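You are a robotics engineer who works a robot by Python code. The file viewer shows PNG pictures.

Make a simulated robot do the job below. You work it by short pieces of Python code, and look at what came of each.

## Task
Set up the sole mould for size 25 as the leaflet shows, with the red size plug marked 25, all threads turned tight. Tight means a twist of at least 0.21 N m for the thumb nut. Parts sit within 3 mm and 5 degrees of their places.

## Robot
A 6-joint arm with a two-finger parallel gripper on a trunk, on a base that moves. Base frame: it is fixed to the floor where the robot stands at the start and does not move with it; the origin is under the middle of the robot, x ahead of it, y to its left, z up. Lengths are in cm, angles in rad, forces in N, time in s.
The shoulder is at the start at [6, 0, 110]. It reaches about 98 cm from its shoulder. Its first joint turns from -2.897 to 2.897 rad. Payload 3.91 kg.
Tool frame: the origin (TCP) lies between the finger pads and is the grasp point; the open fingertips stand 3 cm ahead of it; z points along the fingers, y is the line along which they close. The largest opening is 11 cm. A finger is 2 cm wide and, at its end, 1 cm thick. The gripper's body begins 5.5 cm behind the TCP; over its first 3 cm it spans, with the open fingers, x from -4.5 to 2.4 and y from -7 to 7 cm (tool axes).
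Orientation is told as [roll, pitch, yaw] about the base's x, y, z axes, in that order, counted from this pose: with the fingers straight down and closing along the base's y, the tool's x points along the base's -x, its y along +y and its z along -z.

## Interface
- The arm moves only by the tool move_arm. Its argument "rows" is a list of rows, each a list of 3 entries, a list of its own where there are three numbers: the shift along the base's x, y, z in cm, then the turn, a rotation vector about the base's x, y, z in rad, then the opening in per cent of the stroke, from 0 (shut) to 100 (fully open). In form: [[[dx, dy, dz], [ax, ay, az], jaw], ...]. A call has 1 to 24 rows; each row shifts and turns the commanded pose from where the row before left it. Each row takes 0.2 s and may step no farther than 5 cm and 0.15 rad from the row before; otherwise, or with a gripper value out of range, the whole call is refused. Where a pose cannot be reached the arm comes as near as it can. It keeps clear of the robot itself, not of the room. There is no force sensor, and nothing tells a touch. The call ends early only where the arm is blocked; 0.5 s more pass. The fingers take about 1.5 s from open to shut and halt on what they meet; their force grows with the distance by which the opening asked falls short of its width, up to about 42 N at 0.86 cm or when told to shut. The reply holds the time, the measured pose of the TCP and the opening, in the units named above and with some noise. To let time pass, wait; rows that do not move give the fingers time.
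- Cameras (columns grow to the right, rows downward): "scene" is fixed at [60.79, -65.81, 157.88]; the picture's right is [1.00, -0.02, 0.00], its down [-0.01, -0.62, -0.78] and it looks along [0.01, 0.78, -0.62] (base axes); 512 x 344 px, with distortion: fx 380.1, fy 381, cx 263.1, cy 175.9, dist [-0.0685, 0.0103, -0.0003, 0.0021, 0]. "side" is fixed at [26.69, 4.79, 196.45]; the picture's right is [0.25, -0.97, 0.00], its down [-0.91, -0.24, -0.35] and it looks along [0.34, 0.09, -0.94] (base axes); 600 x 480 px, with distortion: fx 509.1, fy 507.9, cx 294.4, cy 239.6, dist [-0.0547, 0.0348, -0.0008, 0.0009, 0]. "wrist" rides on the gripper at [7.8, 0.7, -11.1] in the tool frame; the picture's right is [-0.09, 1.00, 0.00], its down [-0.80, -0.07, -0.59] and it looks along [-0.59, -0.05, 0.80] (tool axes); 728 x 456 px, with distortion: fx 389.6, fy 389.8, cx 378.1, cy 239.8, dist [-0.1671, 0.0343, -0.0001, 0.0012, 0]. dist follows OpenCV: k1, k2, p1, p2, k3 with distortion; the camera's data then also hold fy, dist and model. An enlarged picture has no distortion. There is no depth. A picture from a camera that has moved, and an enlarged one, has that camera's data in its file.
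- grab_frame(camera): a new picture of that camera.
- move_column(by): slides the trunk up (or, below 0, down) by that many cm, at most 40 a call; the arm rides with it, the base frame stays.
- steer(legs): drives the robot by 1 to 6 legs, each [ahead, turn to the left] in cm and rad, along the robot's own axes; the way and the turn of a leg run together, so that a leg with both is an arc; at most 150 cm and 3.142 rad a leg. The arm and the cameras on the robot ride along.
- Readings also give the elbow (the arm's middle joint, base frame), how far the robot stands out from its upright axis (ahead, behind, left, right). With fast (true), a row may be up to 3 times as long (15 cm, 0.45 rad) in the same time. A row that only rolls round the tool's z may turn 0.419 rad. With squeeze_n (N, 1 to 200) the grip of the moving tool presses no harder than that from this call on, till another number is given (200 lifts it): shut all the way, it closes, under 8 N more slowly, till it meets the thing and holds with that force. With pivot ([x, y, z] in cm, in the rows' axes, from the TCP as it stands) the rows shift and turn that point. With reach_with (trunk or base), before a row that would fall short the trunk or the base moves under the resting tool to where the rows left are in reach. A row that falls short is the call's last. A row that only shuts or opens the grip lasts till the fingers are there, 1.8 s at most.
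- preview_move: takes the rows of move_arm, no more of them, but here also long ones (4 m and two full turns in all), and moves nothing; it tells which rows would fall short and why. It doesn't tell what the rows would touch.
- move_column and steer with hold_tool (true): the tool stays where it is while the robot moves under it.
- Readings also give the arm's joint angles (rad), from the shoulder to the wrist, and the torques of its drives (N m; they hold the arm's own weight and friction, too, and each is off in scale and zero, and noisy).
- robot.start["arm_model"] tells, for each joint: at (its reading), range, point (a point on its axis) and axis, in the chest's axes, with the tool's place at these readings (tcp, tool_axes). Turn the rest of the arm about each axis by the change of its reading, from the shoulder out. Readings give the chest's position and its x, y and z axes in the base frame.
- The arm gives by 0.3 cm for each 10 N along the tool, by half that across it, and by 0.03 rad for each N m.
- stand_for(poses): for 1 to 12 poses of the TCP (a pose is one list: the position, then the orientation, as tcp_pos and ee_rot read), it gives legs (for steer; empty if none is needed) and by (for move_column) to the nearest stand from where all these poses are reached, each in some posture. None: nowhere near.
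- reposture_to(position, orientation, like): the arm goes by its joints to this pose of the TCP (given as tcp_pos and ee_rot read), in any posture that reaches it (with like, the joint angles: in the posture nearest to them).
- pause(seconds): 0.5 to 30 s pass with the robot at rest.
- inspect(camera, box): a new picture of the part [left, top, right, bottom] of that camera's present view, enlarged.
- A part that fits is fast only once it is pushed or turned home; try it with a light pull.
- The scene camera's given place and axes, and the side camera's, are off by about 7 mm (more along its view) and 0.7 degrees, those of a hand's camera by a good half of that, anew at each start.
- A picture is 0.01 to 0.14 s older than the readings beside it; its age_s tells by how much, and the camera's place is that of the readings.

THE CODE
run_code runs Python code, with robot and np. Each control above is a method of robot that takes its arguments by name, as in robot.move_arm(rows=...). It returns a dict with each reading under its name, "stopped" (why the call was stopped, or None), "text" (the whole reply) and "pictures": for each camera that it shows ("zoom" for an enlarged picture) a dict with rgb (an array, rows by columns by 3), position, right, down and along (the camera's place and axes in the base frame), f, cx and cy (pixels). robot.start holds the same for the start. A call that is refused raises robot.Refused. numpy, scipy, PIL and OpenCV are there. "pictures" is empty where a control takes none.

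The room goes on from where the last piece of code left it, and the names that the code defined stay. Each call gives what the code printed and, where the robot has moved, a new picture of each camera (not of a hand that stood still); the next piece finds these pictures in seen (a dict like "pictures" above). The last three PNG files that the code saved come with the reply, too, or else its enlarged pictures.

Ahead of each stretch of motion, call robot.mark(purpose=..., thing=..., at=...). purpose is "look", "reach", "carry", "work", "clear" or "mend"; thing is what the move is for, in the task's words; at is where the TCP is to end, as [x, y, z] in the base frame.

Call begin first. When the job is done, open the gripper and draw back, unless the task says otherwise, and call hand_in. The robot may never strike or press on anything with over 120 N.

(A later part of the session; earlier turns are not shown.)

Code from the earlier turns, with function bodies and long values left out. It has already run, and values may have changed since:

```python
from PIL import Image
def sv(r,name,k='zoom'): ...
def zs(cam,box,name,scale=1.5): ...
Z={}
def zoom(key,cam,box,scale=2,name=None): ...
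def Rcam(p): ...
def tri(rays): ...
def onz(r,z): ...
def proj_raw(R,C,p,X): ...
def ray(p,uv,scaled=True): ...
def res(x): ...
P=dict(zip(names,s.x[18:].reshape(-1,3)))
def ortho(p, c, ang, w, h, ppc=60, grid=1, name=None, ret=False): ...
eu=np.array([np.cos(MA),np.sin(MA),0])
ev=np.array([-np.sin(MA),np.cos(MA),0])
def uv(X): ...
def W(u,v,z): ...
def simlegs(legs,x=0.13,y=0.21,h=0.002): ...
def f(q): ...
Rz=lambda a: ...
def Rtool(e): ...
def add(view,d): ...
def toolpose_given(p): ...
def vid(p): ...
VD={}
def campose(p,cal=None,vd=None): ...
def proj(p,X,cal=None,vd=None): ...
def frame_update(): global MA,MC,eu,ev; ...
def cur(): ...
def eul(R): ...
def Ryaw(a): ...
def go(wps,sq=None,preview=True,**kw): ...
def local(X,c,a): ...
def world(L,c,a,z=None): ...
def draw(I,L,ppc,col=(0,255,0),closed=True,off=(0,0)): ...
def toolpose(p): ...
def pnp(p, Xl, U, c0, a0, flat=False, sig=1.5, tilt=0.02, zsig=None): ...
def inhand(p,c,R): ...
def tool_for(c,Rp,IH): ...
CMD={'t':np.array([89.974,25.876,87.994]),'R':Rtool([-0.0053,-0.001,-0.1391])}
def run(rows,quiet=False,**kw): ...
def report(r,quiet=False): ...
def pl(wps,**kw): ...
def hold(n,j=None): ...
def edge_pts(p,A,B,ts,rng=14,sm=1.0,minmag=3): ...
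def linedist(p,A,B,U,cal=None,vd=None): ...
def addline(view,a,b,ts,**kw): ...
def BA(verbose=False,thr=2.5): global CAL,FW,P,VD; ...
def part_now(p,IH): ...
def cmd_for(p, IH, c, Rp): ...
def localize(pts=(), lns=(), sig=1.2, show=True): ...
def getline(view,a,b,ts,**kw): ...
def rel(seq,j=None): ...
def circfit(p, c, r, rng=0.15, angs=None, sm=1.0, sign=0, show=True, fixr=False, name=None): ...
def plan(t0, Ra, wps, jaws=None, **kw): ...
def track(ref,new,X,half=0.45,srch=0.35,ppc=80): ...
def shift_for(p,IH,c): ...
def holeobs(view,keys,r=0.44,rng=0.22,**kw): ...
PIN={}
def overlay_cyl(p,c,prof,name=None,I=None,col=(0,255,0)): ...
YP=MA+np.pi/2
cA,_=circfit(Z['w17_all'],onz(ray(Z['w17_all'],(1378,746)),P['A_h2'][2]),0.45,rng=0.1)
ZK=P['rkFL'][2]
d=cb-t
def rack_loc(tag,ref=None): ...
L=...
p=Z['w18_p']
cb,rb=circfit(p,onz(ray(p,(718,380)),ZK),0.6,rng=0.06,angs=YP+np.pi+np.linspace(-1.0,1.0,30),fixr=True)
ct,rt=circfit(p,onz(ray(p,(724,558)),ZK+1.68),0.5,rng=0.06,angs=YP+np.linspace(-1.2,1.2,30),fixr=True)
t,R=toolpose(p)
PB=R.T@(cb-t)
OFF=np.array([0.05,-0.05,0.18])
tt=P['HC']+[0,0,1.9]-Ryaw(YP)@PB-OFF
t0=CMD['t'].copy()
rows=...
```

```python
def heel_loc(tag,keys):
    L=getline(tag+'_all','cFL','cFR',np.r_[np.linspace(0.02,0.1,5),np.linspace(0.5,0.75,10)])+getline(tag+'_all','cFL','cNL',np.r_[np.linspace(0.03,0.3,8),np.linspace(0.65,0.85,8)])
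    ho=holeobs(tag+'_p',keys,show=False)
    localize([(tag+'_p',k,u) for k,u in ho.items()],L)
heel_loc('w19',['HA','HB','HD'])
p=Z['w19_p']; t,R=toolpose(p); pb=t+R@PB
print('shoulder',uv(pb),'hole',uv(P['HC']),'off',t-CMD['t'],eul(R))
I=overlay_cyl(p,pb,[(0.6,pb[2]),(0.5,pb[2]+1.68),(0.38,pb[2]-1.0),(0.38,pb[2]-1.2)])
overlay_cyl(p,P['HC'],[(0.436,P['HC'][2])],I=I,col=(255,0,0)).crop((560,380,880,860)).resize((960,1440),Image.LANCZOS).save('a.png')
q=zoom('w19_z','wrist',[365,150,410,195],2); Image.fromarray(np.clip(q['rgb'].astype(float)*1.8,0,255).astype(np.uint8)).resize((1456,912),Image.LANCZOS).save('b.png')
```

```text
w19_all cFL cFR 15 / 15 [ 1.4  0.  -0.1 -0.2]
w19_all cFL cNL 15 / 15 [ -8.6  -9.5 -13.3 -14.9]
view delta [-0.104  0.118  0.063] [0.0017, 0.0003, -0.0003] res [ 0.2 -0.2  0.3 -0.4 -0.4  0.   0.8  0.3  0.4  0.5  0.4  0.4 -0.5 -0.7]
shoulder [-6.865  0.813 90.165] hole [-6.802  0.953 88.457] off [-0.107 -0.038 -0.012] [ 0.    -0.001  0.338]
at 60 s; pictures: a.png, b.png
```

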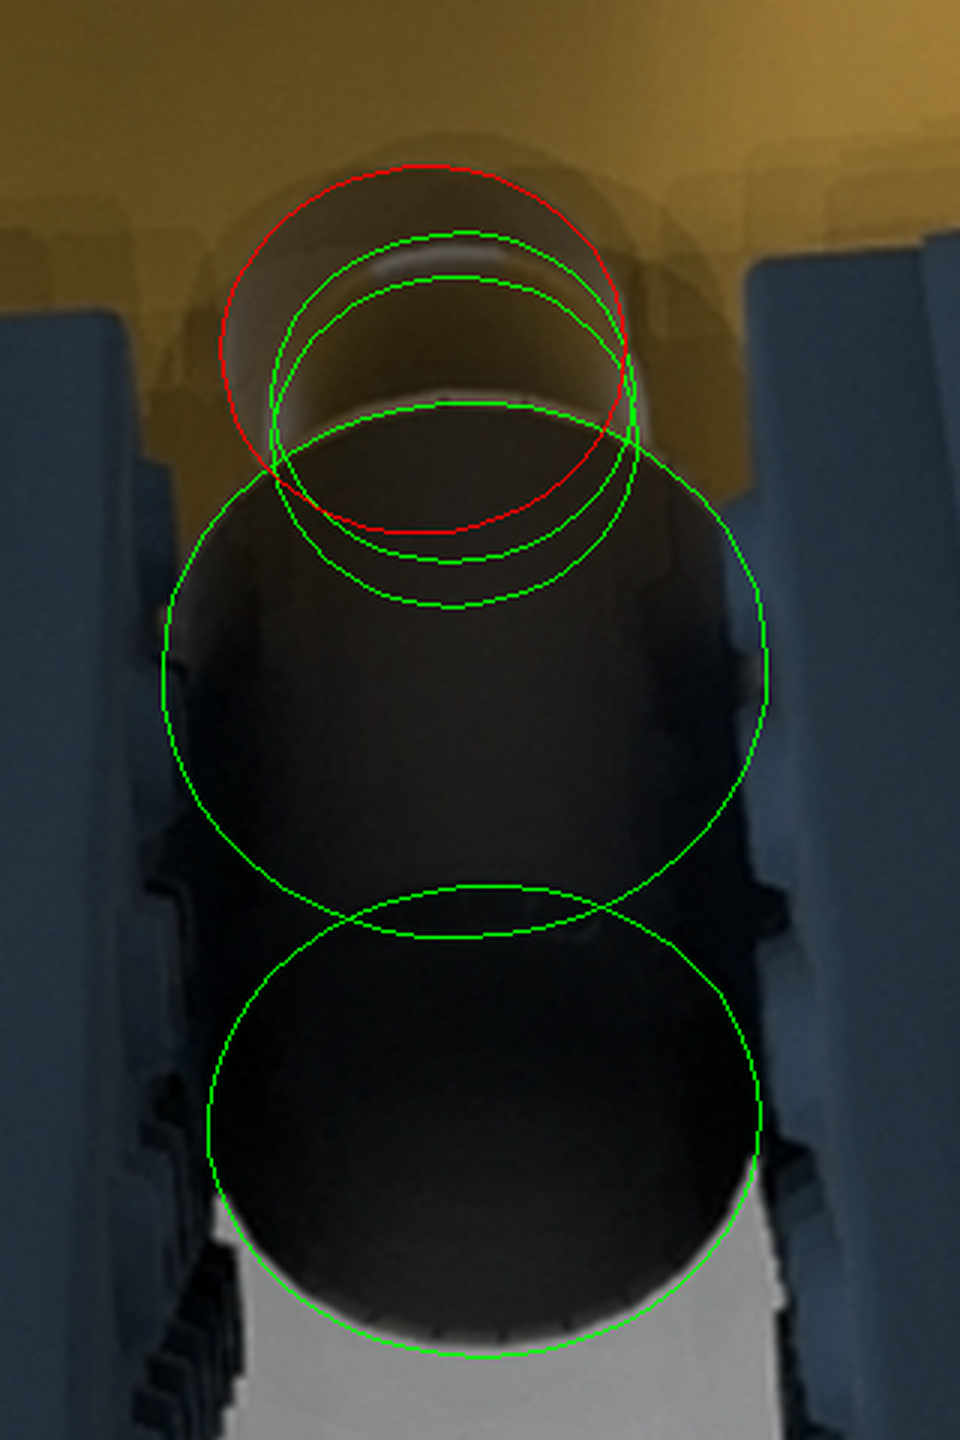

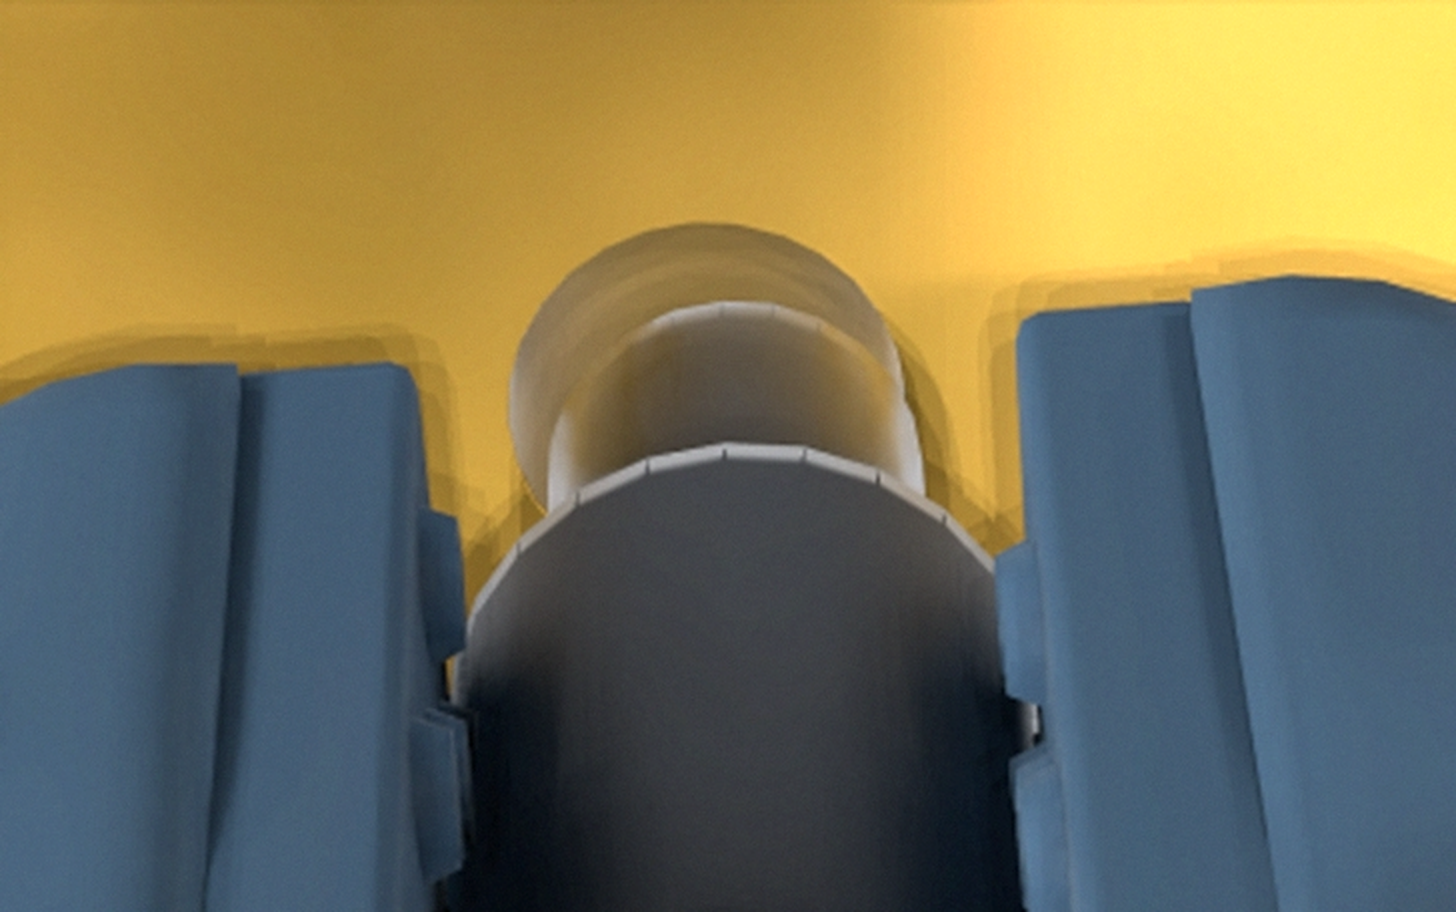

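```python
PB=np.array([-0.004,-0.003,3.286])
def pin_err(tag,hole,PB):
    t,R=toolpose(Z[tag+'_p']); pb=t+R@PB; tip=t+R@(PB+[0,0,1.2])
    e=uv(tip)-uv(P[hole] if isinstance(hole,str) else hole); print('tip err (u,v,height)',e,'off',t-CMD['t'],eul(R).round(4).tolist()); return e
def nudge(du,dv,dz,n=2,h=2):
    d=du*eu+dv*ev; t=CMD['t'].copy();R=CMD['R'].copy()
    seq=[(t+d*min(1,(i+1)/n*1.3)+[0,0,dz*(i+1)/n],R) for i in range(n)]
    return run(rel(seq)+hold(h))
def shots(tag,box=[320,100,460,230],names=(None,None)):
    zoom(tag+'_all','wrist',[130,0,630,310],2,names[0]);zoom(tag+'_p','wrist',box,2,names[1])
e=pin_err('w19','HC',PB)
nudge(-e[0],-e[1],0.15-e[2])
shots('w20',names=(None,'a.png')); heel_loc('w20',['HA','HB','HD']); e=pin_err('w20','HC',PB)
```

```text
tip err (u,v,height) [-0.072 -0.167  0.508] off [-0.107 -0.038 -0.012] [0.0004, -0.0011, 0.338]
t 61.5 tcp [61.71, 9.99, 93.07] [0.0, -0.003, 0.338] | cam [61.723  9.773 93.192] [-0.0007, -0.0002, 0.336] open 1.03 stopped None
   meas-cmd [-0.026 -0.093  0.086] [-0.0006, -0.0004, 0.001] q [0.576, 0.485, 0.0, 2.122, 0.002, 0.532, -0.545] tau [-0.25, -15.43, -0.11, -4.77, 0.0, -0.01, -0.14]
w20_all cFL cFR 15 / 15 [1.1 1.1 1.4 1.4]
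w20_all cFL cNL 15 / 15 [-4.3 -4.1 -4.9 -5. ]
view delta [-0.029  0.059  0.001] [0.0006, -0.0007, 0.0009] res [ 0.4 -0.2  0.4 -0.2 -0.6 -0.1  0.6  0.3  0.5  0.5 -0.3  0.2 -0.   0.2]
tip err (u,v,height) [0.005 0.061 0.256] off [-0.048 -0.02   0.094] [-0.0004, -0.0011, 0.3369]
at 61 s; pictures: scene, wrist, side, a.png
```

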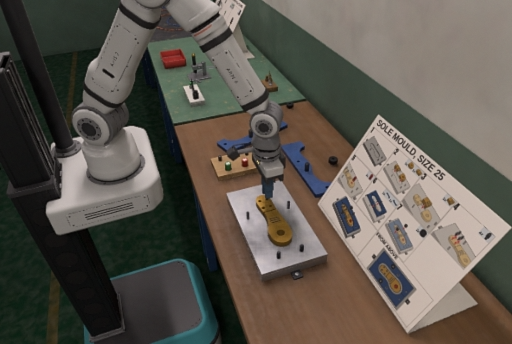

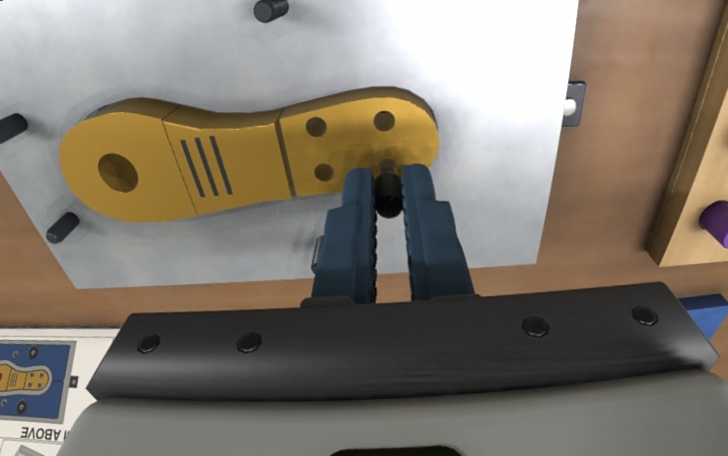

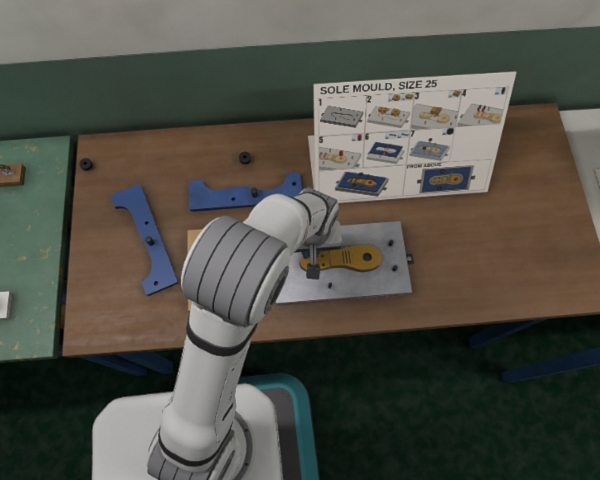

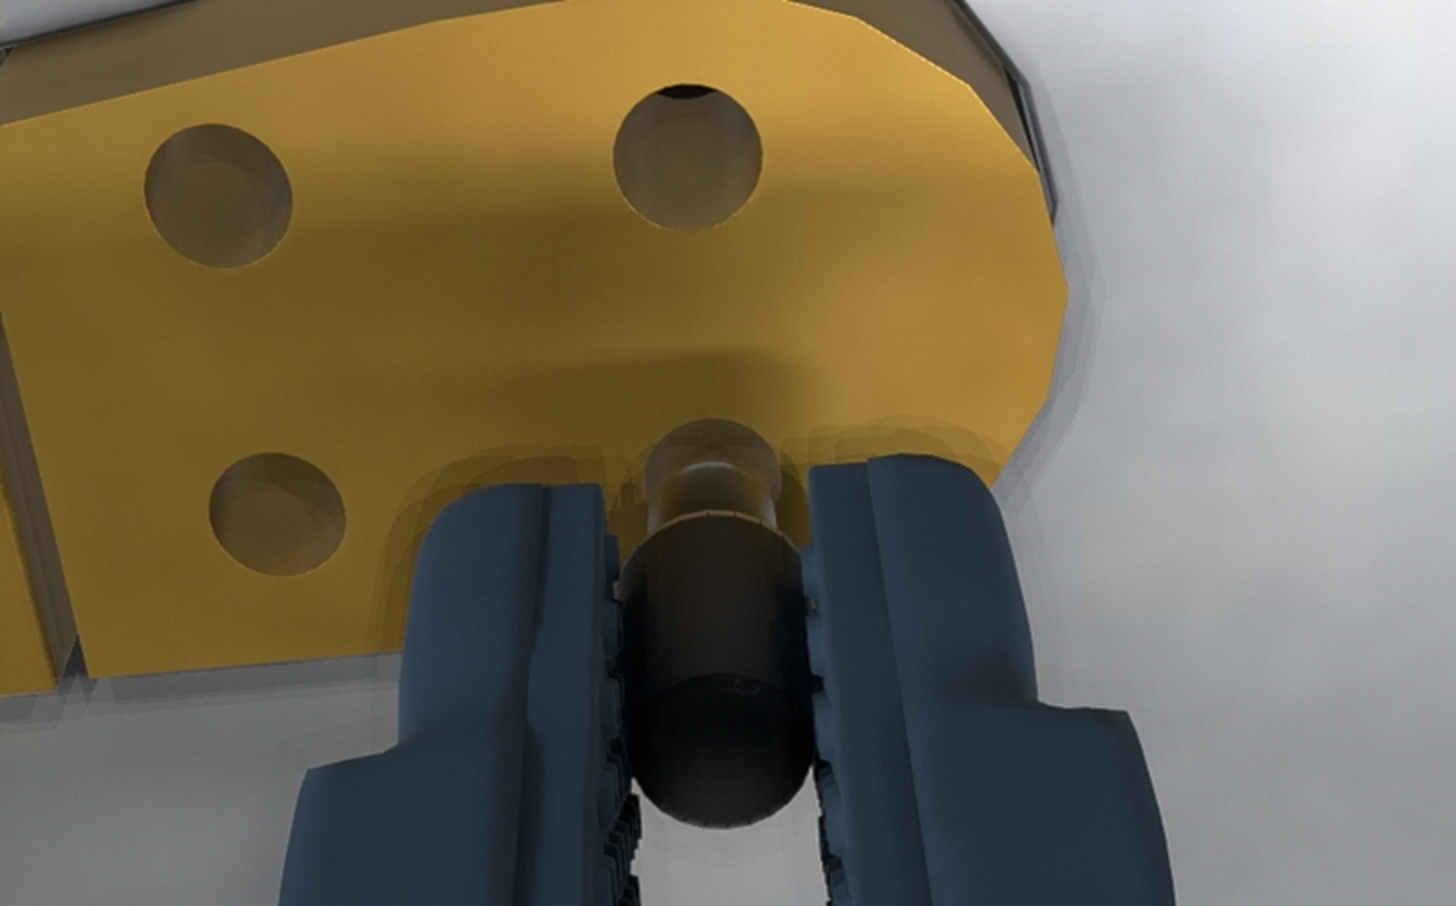

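```python
nudge(-e[0],-e[1]-0.01,0.03-e[2])
shots('w21',names=(None,'a.png')); heel_loc('w21',['HA','HB','HD']); e=pin_err('w21','HC',PB)
```

```text
t 63.0 tcp [61.7, 9.9, 92.91] [0.0, -0.003, 0.338] | cam [61.657  9.774 92.975] [-0.0003, 0.002, 0.3367] open 1.03 stopped None
   meas-cmd [-0.023 -0.073  0.095] [-0.001, 0.0018, 0.0017] q [0.576, 0.489, 0.0, 2.124, 0.002, 0.527, -0.545] tau [-0.99, -15.51, 0.36, -4.98, 0.04, -0.03, -0.14]
w21_all cFL cFR 15 / 15 [2.6 2.4 2.7 2.4]
w21_all cFL cNL 15 / 15 [-4.5 -4.9 -5.4 -5.9]
view delta [-0.026  0.069  0.015] [0.0007, -0.0013, 0.0007] res [ 0.4 -0.2  0.4 -0.4 -0.4  0.   0.9  0.6  0.8  0.5  0.1 -0.   0.2  0.2]
tip err (u,v,height) [-0.024  0.003  0.057] off [-0.036  0.008  0.121] [-0.0001, 0.0006, 0.3374]
at 63 s; pictures: scene, wrist, side, a.png
```

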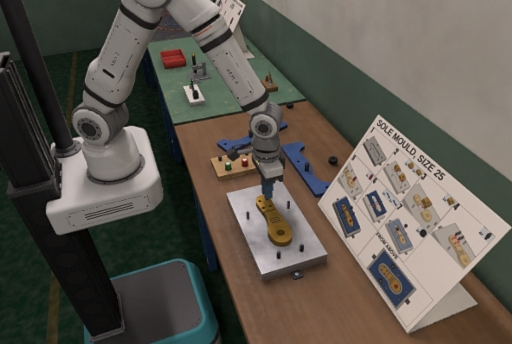

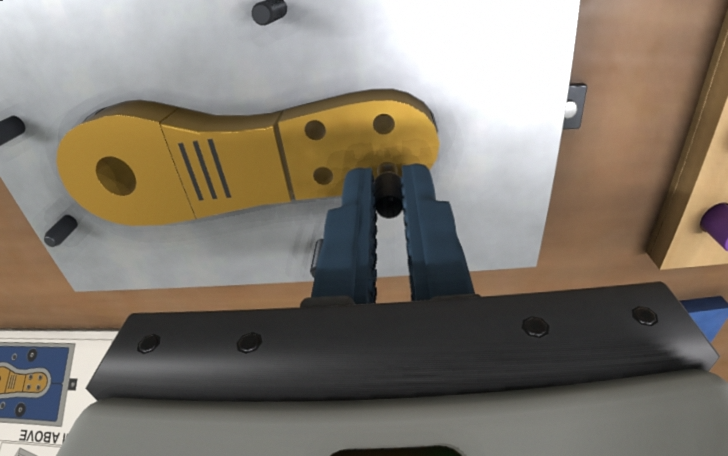

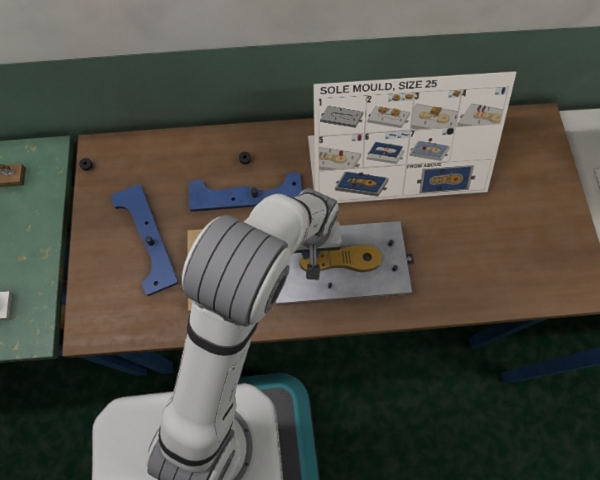

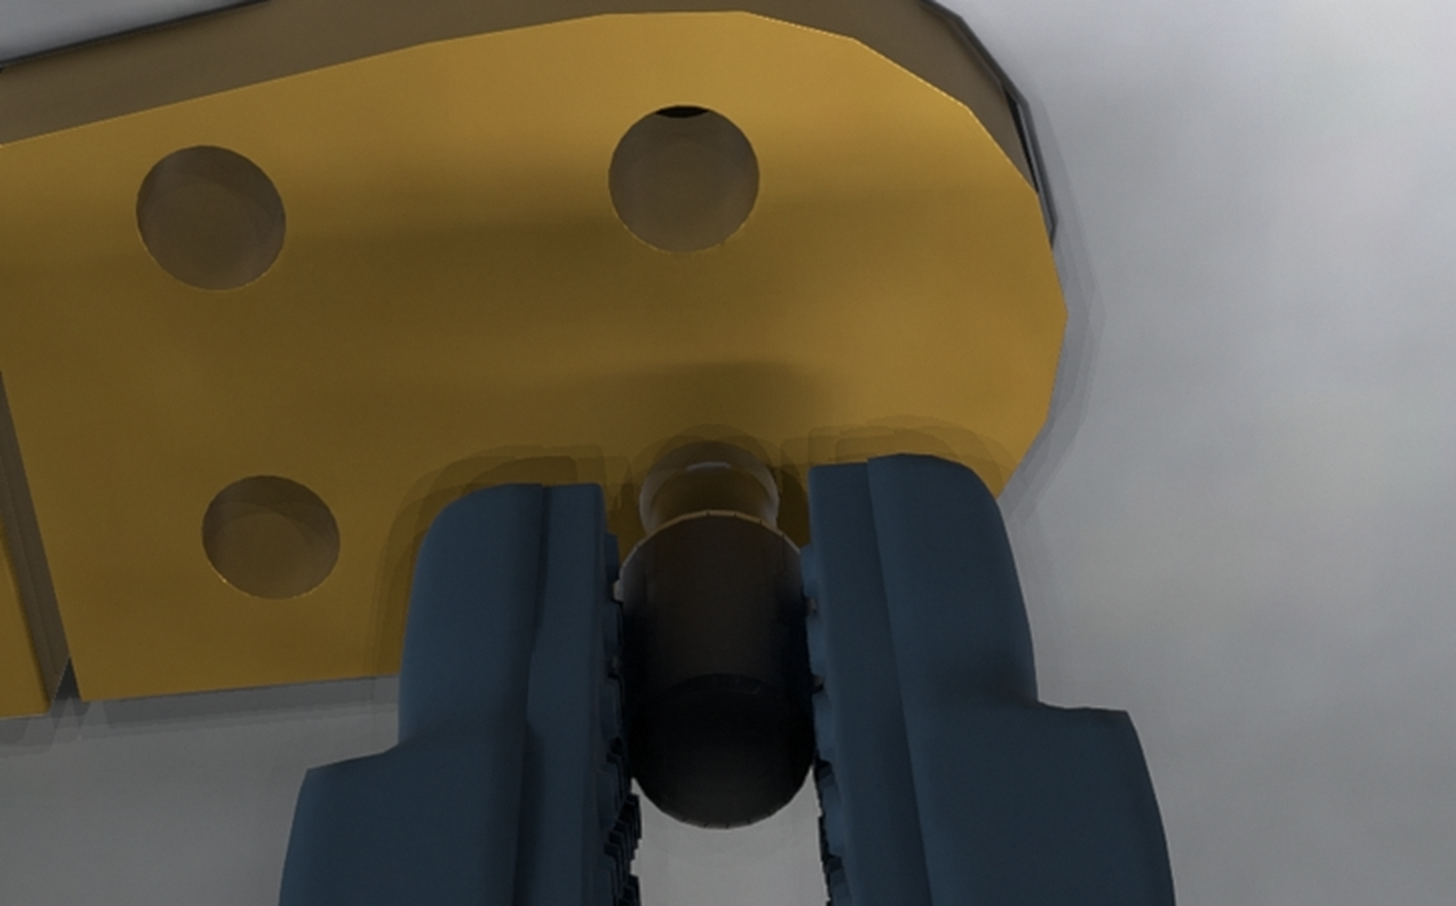

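```python
h0=e[2]
nudge(-e[0]*0.7,-e[1],-0.55,n=3,h=1)
shots('w22',names=(None,'a.png')); heel_loc('w22',['HA','HB','HD']); e=pin_err('w22','HC',PB)
if e[2]<h0-0.4:
    nudge(0,0,-1.2-e[2]-0.12,n=3,h=2)
    shots('w23',names=(None,'b.png')); heel_loc('w23',['HA','HB','HD']); e=pin_err('w23','HC',PB)
```

```text
t 63.9 tcp [61.72, 9.97, 92.41] [0.002, -0.003, 0.338] | cam [61.53   9.858 92.481] [0.0022, 0.001, 0.3358] open 1.03 stopped None
   meas-cmd [-0.152  0.027  0.151] [0.0017, 0.0017, 0.0008] q [0.578, 0.501, 0.0, 2.126, 0.005, 0.515, -0.55] tau [0.3, -15.13, 0.39, -5.01, -0.23, 0.06, -0.1]
w22_all cFL cFR 15 / 15 [2.7 2.8 3.2 2.8]
w22_all cFL cNL 15 / 15 [3.9 4.6 7.  8. ]
view delta [ 0.067 -0.054 -0.03 ] [-0.0004, -0.0018, 0.0004] res [ 0.5 -0.4  0.5 -0.2 -0.8  0.2  0.9  0.4  0.7  0.1 -0.1 -0.1  0.3  0.4]
tip err (u,v,height) [ 0.012 -0.036 -0.48 ] off [-0.067 -0.029  0.134] [0.0012, -0.0005, 0.3362]
t 64.9 tcp [61.54, 9.91, 91.76] [0.0, -0.005, 0.339] | cam [61.619  9.778 91.685] [0.0003, -0.0032, 0.3365] open 1.03 stopped None
   meas-cmd [-0.063 -0.052  0.196] [0.0013, -0.0029, 0.0015] q [0.579, 0.515, 0.0, 2.129, 0.007, 0.492, -0.552] tau [0.66, -14.52, 0.27, -3.39, -0.41, 0.36, -0.1]
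w23_all cFL cFR 14 / 14 [-24.9 -24.8 -24.  -23.7]
w23_all cFL cNL 15 / 15 [-3.  -3.  -3.9 -4.1]
view delta [0.362 0.011 0.002] [-0.0005, 0.0234, 0.0043] res [ -4.4  10.2  -3.1   2.2   2.7   1.4 -14.8 -14.5 -12.7 -12.2  -6.2  -5.4  -3.3  -2.1]
tip err (u,v,height) [ 0.001 -0.029 -1.432] off [ 0.029 -0.014  0.021] [0.0076, 0.0191, 0.3408]
at 65 s; pictures: scene, wrist, side, a.png, b.png
```

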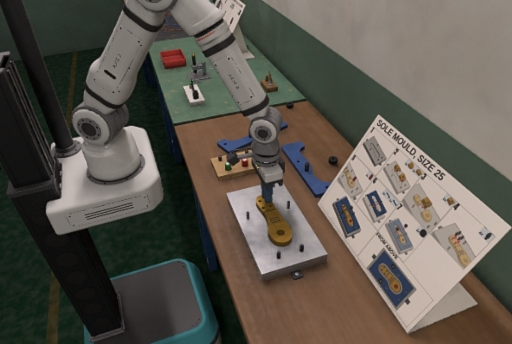

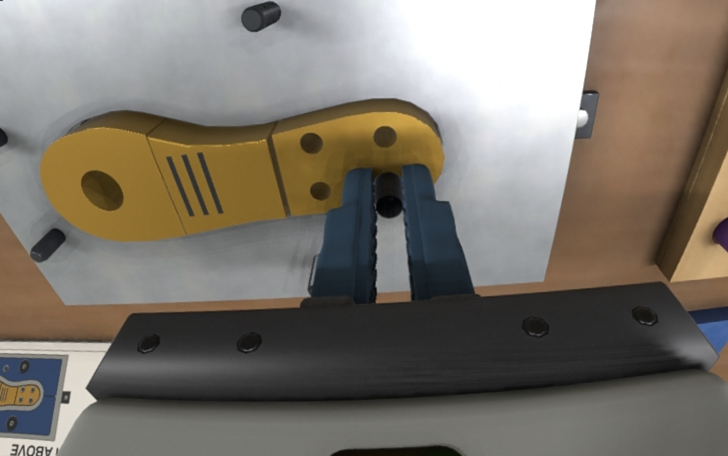

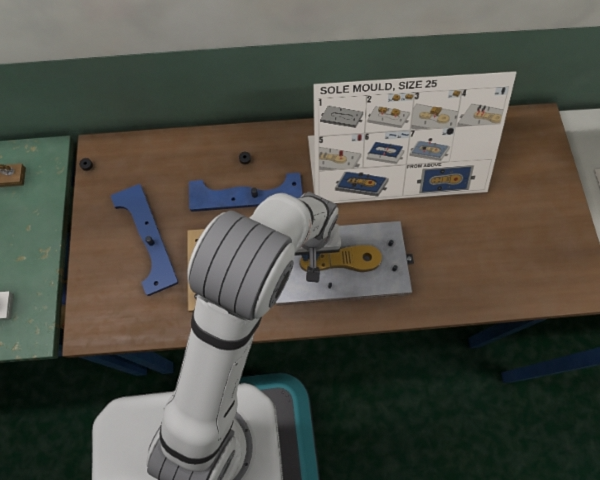

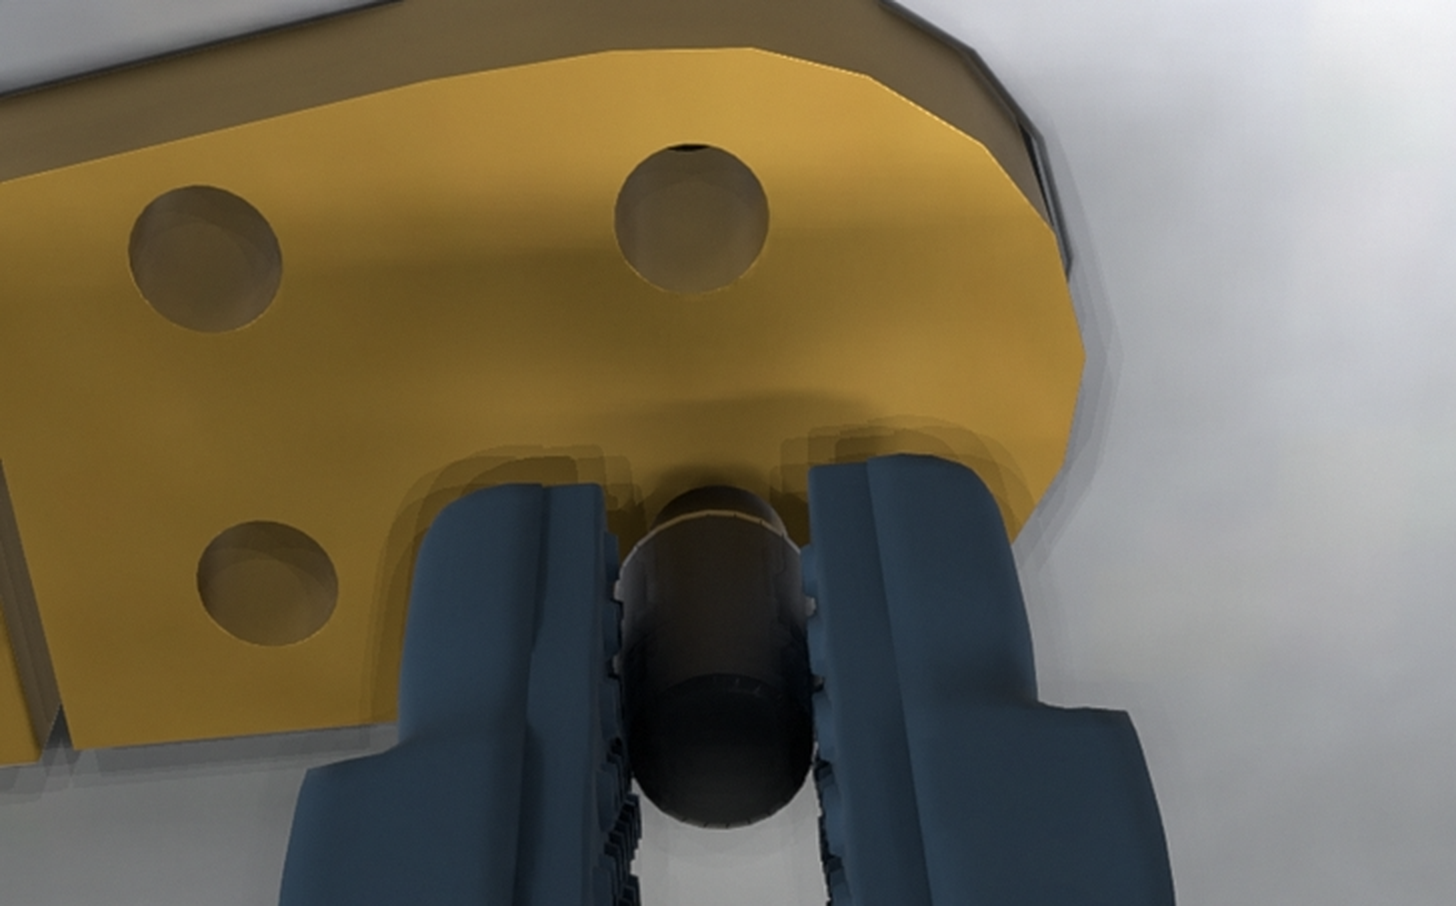

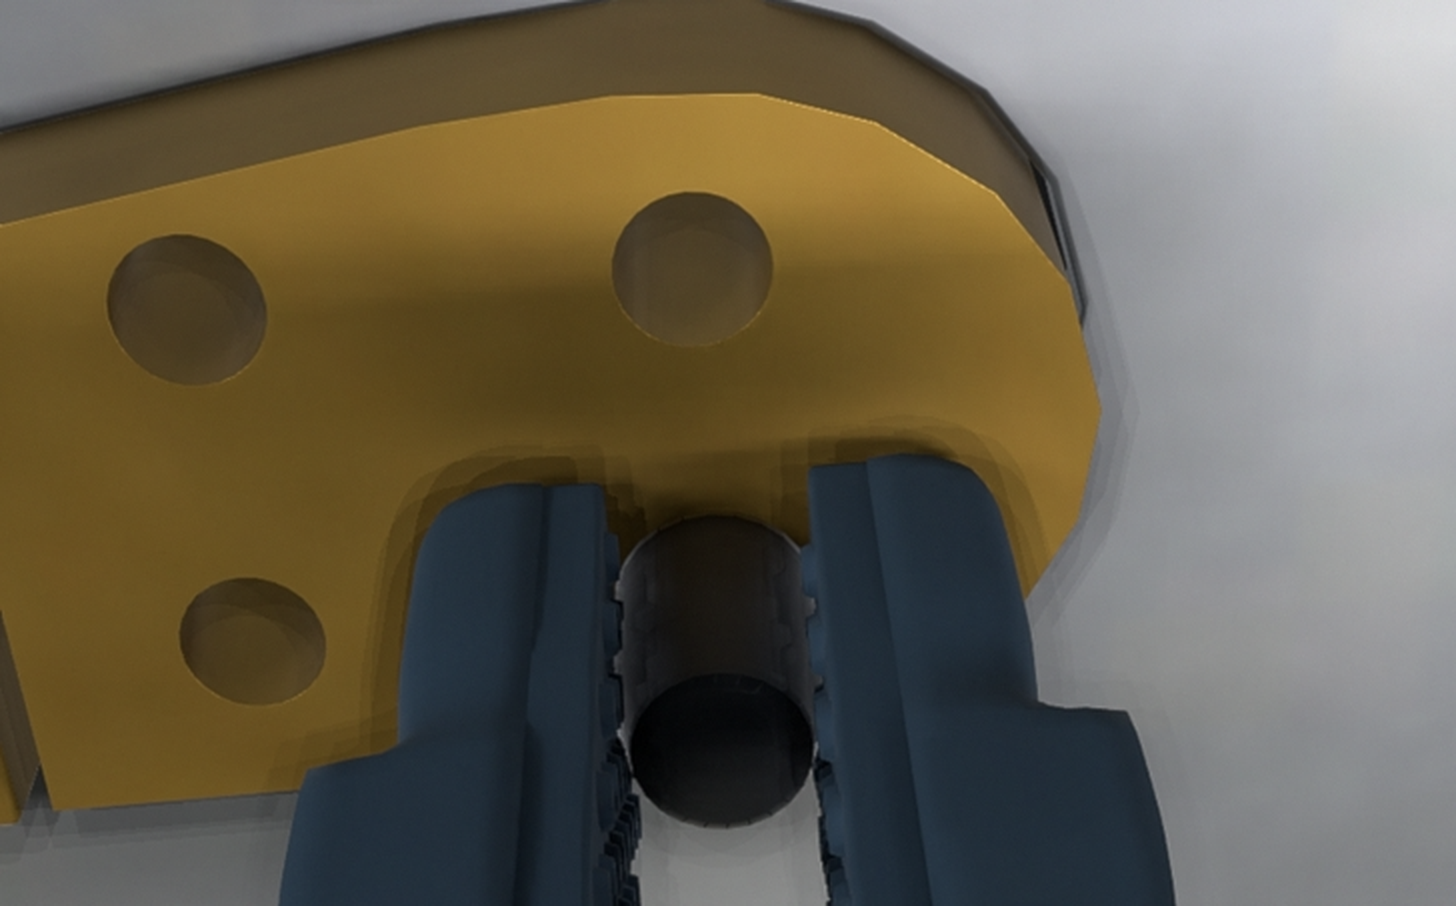

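```python
def heel_loc(tag,keys,extra=()):
    VD.pop(vid(Z[tag+'_p']),None)
    ho=holeobs(tag+'_p',keys,show=False); pts=[(tag+'_p',k,u) for k,u in ho.items()]+list(extra)
    if len(pts)>=2: localize(pts,[],show=False); rng=4
    else: rng=9
    L=getline(tag+'_all','cFL','cFR',np.r_[np.linspace(0.02,0.1,5),np.linspace(0.5,0.75,10)],rng=rng)+getline(tag+'_all','cFL','cNL',np.r_[np.linspace(0.03,0.3,8),np.linspace(0.65,0.85,8)],rng=rng)
    localize(pts,L)
heel_loc('w23',['HA','HB','HD']); e=pin_err('w23','HC',PB)
zoom('sc23','scene',[238,178,292,222],2.5,'a.png'); Image.fromarray(Z['w23_all']['rgb']).save('b.png')
```

```text
w23_all cFL cFR 15 / 15 [1.8 0.8 0.9 0.5]
w23_all cFL cNL 15 / 15 [-0.5 -0.5 -1.  -1. ]
view delta [-0.033  0.019  0.041] [0.0005, -0.0008, 0.0003] res [ 0.3  0.2  0.3  0.1 -0.5 -0.8  1.1  0.3  0.5  0.1  0.1  0.2 -0.1 -0.1]
tip err (u,v,height) [ 0.005 -0.038 -1.21 ] off [-0.087 -0.025  0.244] [0.0005, -0.0041, 0.3368]
at 65 s; pictures: a.png, b.png
```

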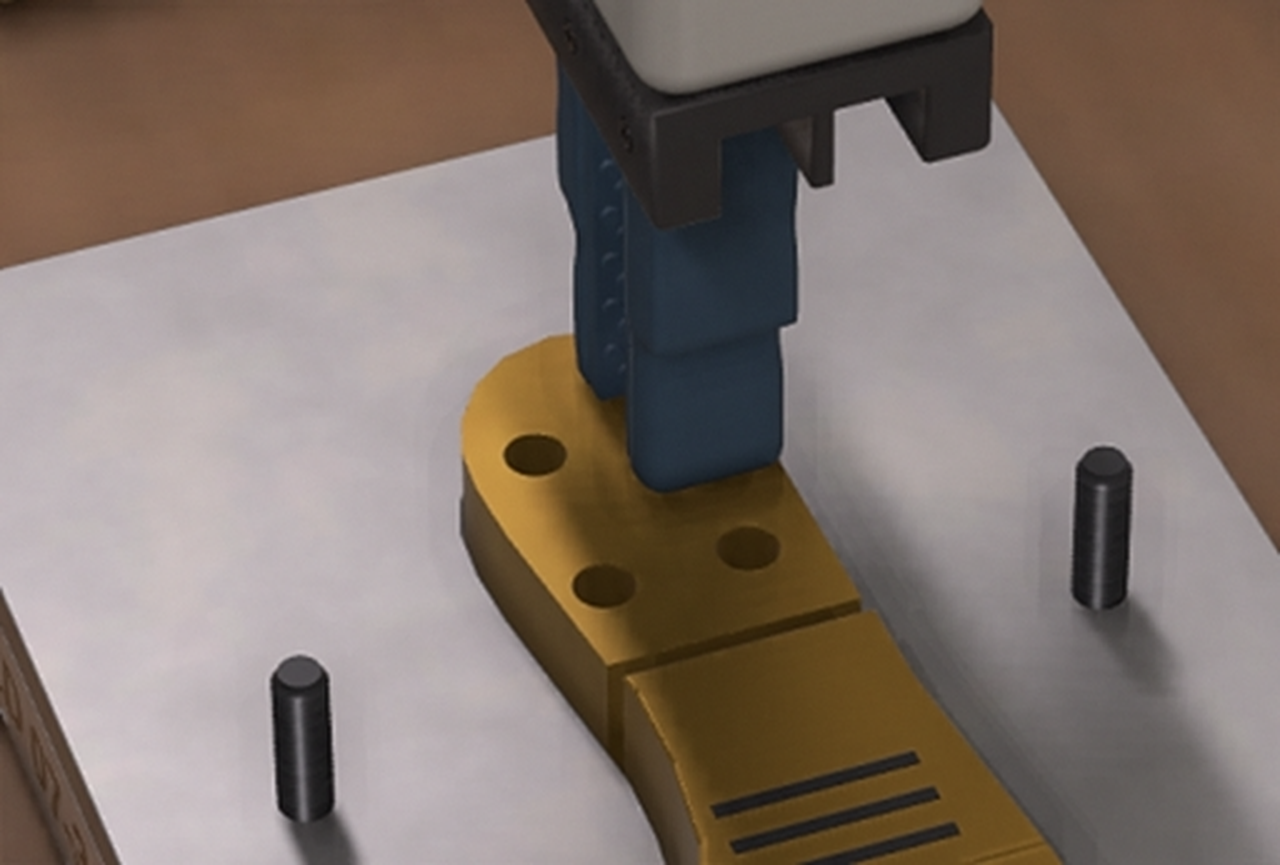

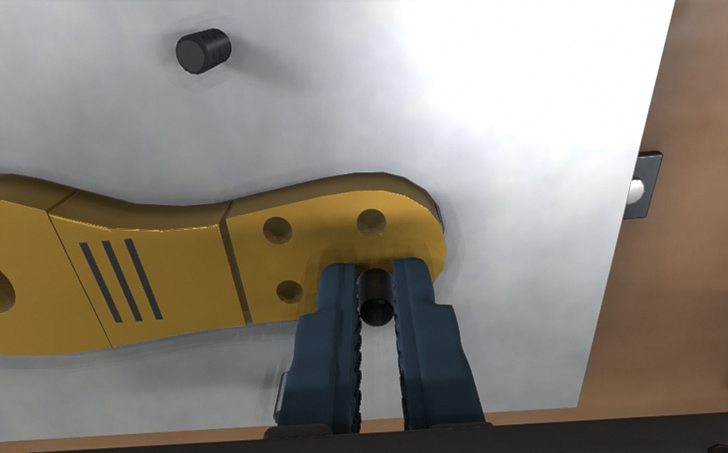

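```python
def rack_loc(tag):
    p=Z[tag+'_all']; VD.pop(vid(p),None); pts=[]
    for k in('p24','p25','p26'):
        u=proj(p,P[k])[0]
        if 90<u[0]<1360 and 90<u[1]<760:
            ref='w17_all' if k!='p24' else 'w1_b'
            try:
                a=track(ref,tag+'_all',k,half=0.7); pts.append(a)
            except Exception as ex: print(ex)
    tv=uv(toolpose(p)[0])[1]
    ta_=(10.4-tv)/18.9
    L=getline(tag+'_all','rkFL','rkNL',np.linspace(min(ta_+0.07,0.9),min(ta_+0.42,0.97),20))+getline(tag+'_all','rkFR','rkNR',np.linspace(max(ta_-0.2,0.02),min(ta_+0.25,0.97),20))
    if proj(p,P['rkFR'])[0][1]<820: L+=getline(tag+'_all','rkFL','rkFR',np.linspace(0.72,0.98,20))
    if proj(p,(P['rkNR']+P['rkNL'])/2)[0][1]>30: L+=getline(tag+'_all','rkNL','rkNR',np.linspace(0.05,0.9,20))
    localize(pts,L)
def to_pin(k,thing,prev,relj=16):
    robot.mark(purpose='clear',thing=prev,at=(CMD['t']+[0,0,3]).tolist())
    run([[[0,0,0],[0,0,0],relj]],quiet=True)
    g=PIN[k].copy(); g[2]=ZK+3.7; g-=np.array([0.05,-0.02,0.17])
    t0=CMD['t'].copy()
    rows=rel([(t0+[0,0,0.6],CMD['R']),(t0+[0,0,1.7],CMD['R'])])
    rows+=plan(t0+[0,0,1.7],CMD['R'],[(t0+[0,0,3.7],CMD['R']),(g+[0,0,5.8],CMD['R']),(g,CMD['R'])],v=4.0,blend=3.5,ramp=2.2,jaws=[(2,26)])
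    print(len(rows),robot.preview_move(rows=rows)['text'])
    robot.mark(purpose='reach',thing=thing,at=[float(g[0]),float(g[1]),89.2])
    return run(rows+hold(2,26))
to_pin('n3','second pin','first pin')
shots('w24',[320,140,460,250],('a.png',None)); rack_loc('w24')
t,R=toolpose(Z['w24_p']); print('pin in tool',R.T@(np.r_[PIN['n3'][:2],ZK]-t),'off',t-CMD['t'])
overlay_cyl(Z['w24_p'],PIN['n3'],[(0.6,ZK),(0.5,ZK+1.68)],'b.png'); zoom('sc24','scene',[238,178,292,222],2.5,'c.png');
```

```text
13 every row is in reach
t 68.8 tcp [55.47, 34.33, 89.64] [0.0, -0.005, 0.339] | cam [55.301 34.268 89.632] [-0.0008, -0.0041, 0.3376] open 2.84 stopped None
   meas-cmd [-0.179 -0.221  0.236] [0.0006, -0.0041, 0.0026] q [-0.028, 0.508, 0.0, 2.257, -0.002, 0.374, 0.063] tau [-0.31, -15.16, 0.26, -3.5, 0.01, -0.01, -0.18]
track 0.97 0.013 -0.052 [373.4 523.3]
w24_all rkFL rkNL 17 / 17 [-0.4 -1.2 -1.4 -2. ]
w24_all rkFR rkNR 20 / 20 [ 0.5  0.  -0.5 -0.9]
view delta [0.032 0.03  0.011] [0.0002, -0.0005, -0.0006] res [ 0.4  0.1  0.7  0.  -0.1 -0.4  0.6  0.3 -0.1 -0.3]
pin in tool [-0.22   0.104  3.782] off [-0.14  -0.194  0.251]
at 69 s; pictures: scene, wrist, side, a.png, b.png, c.png
```

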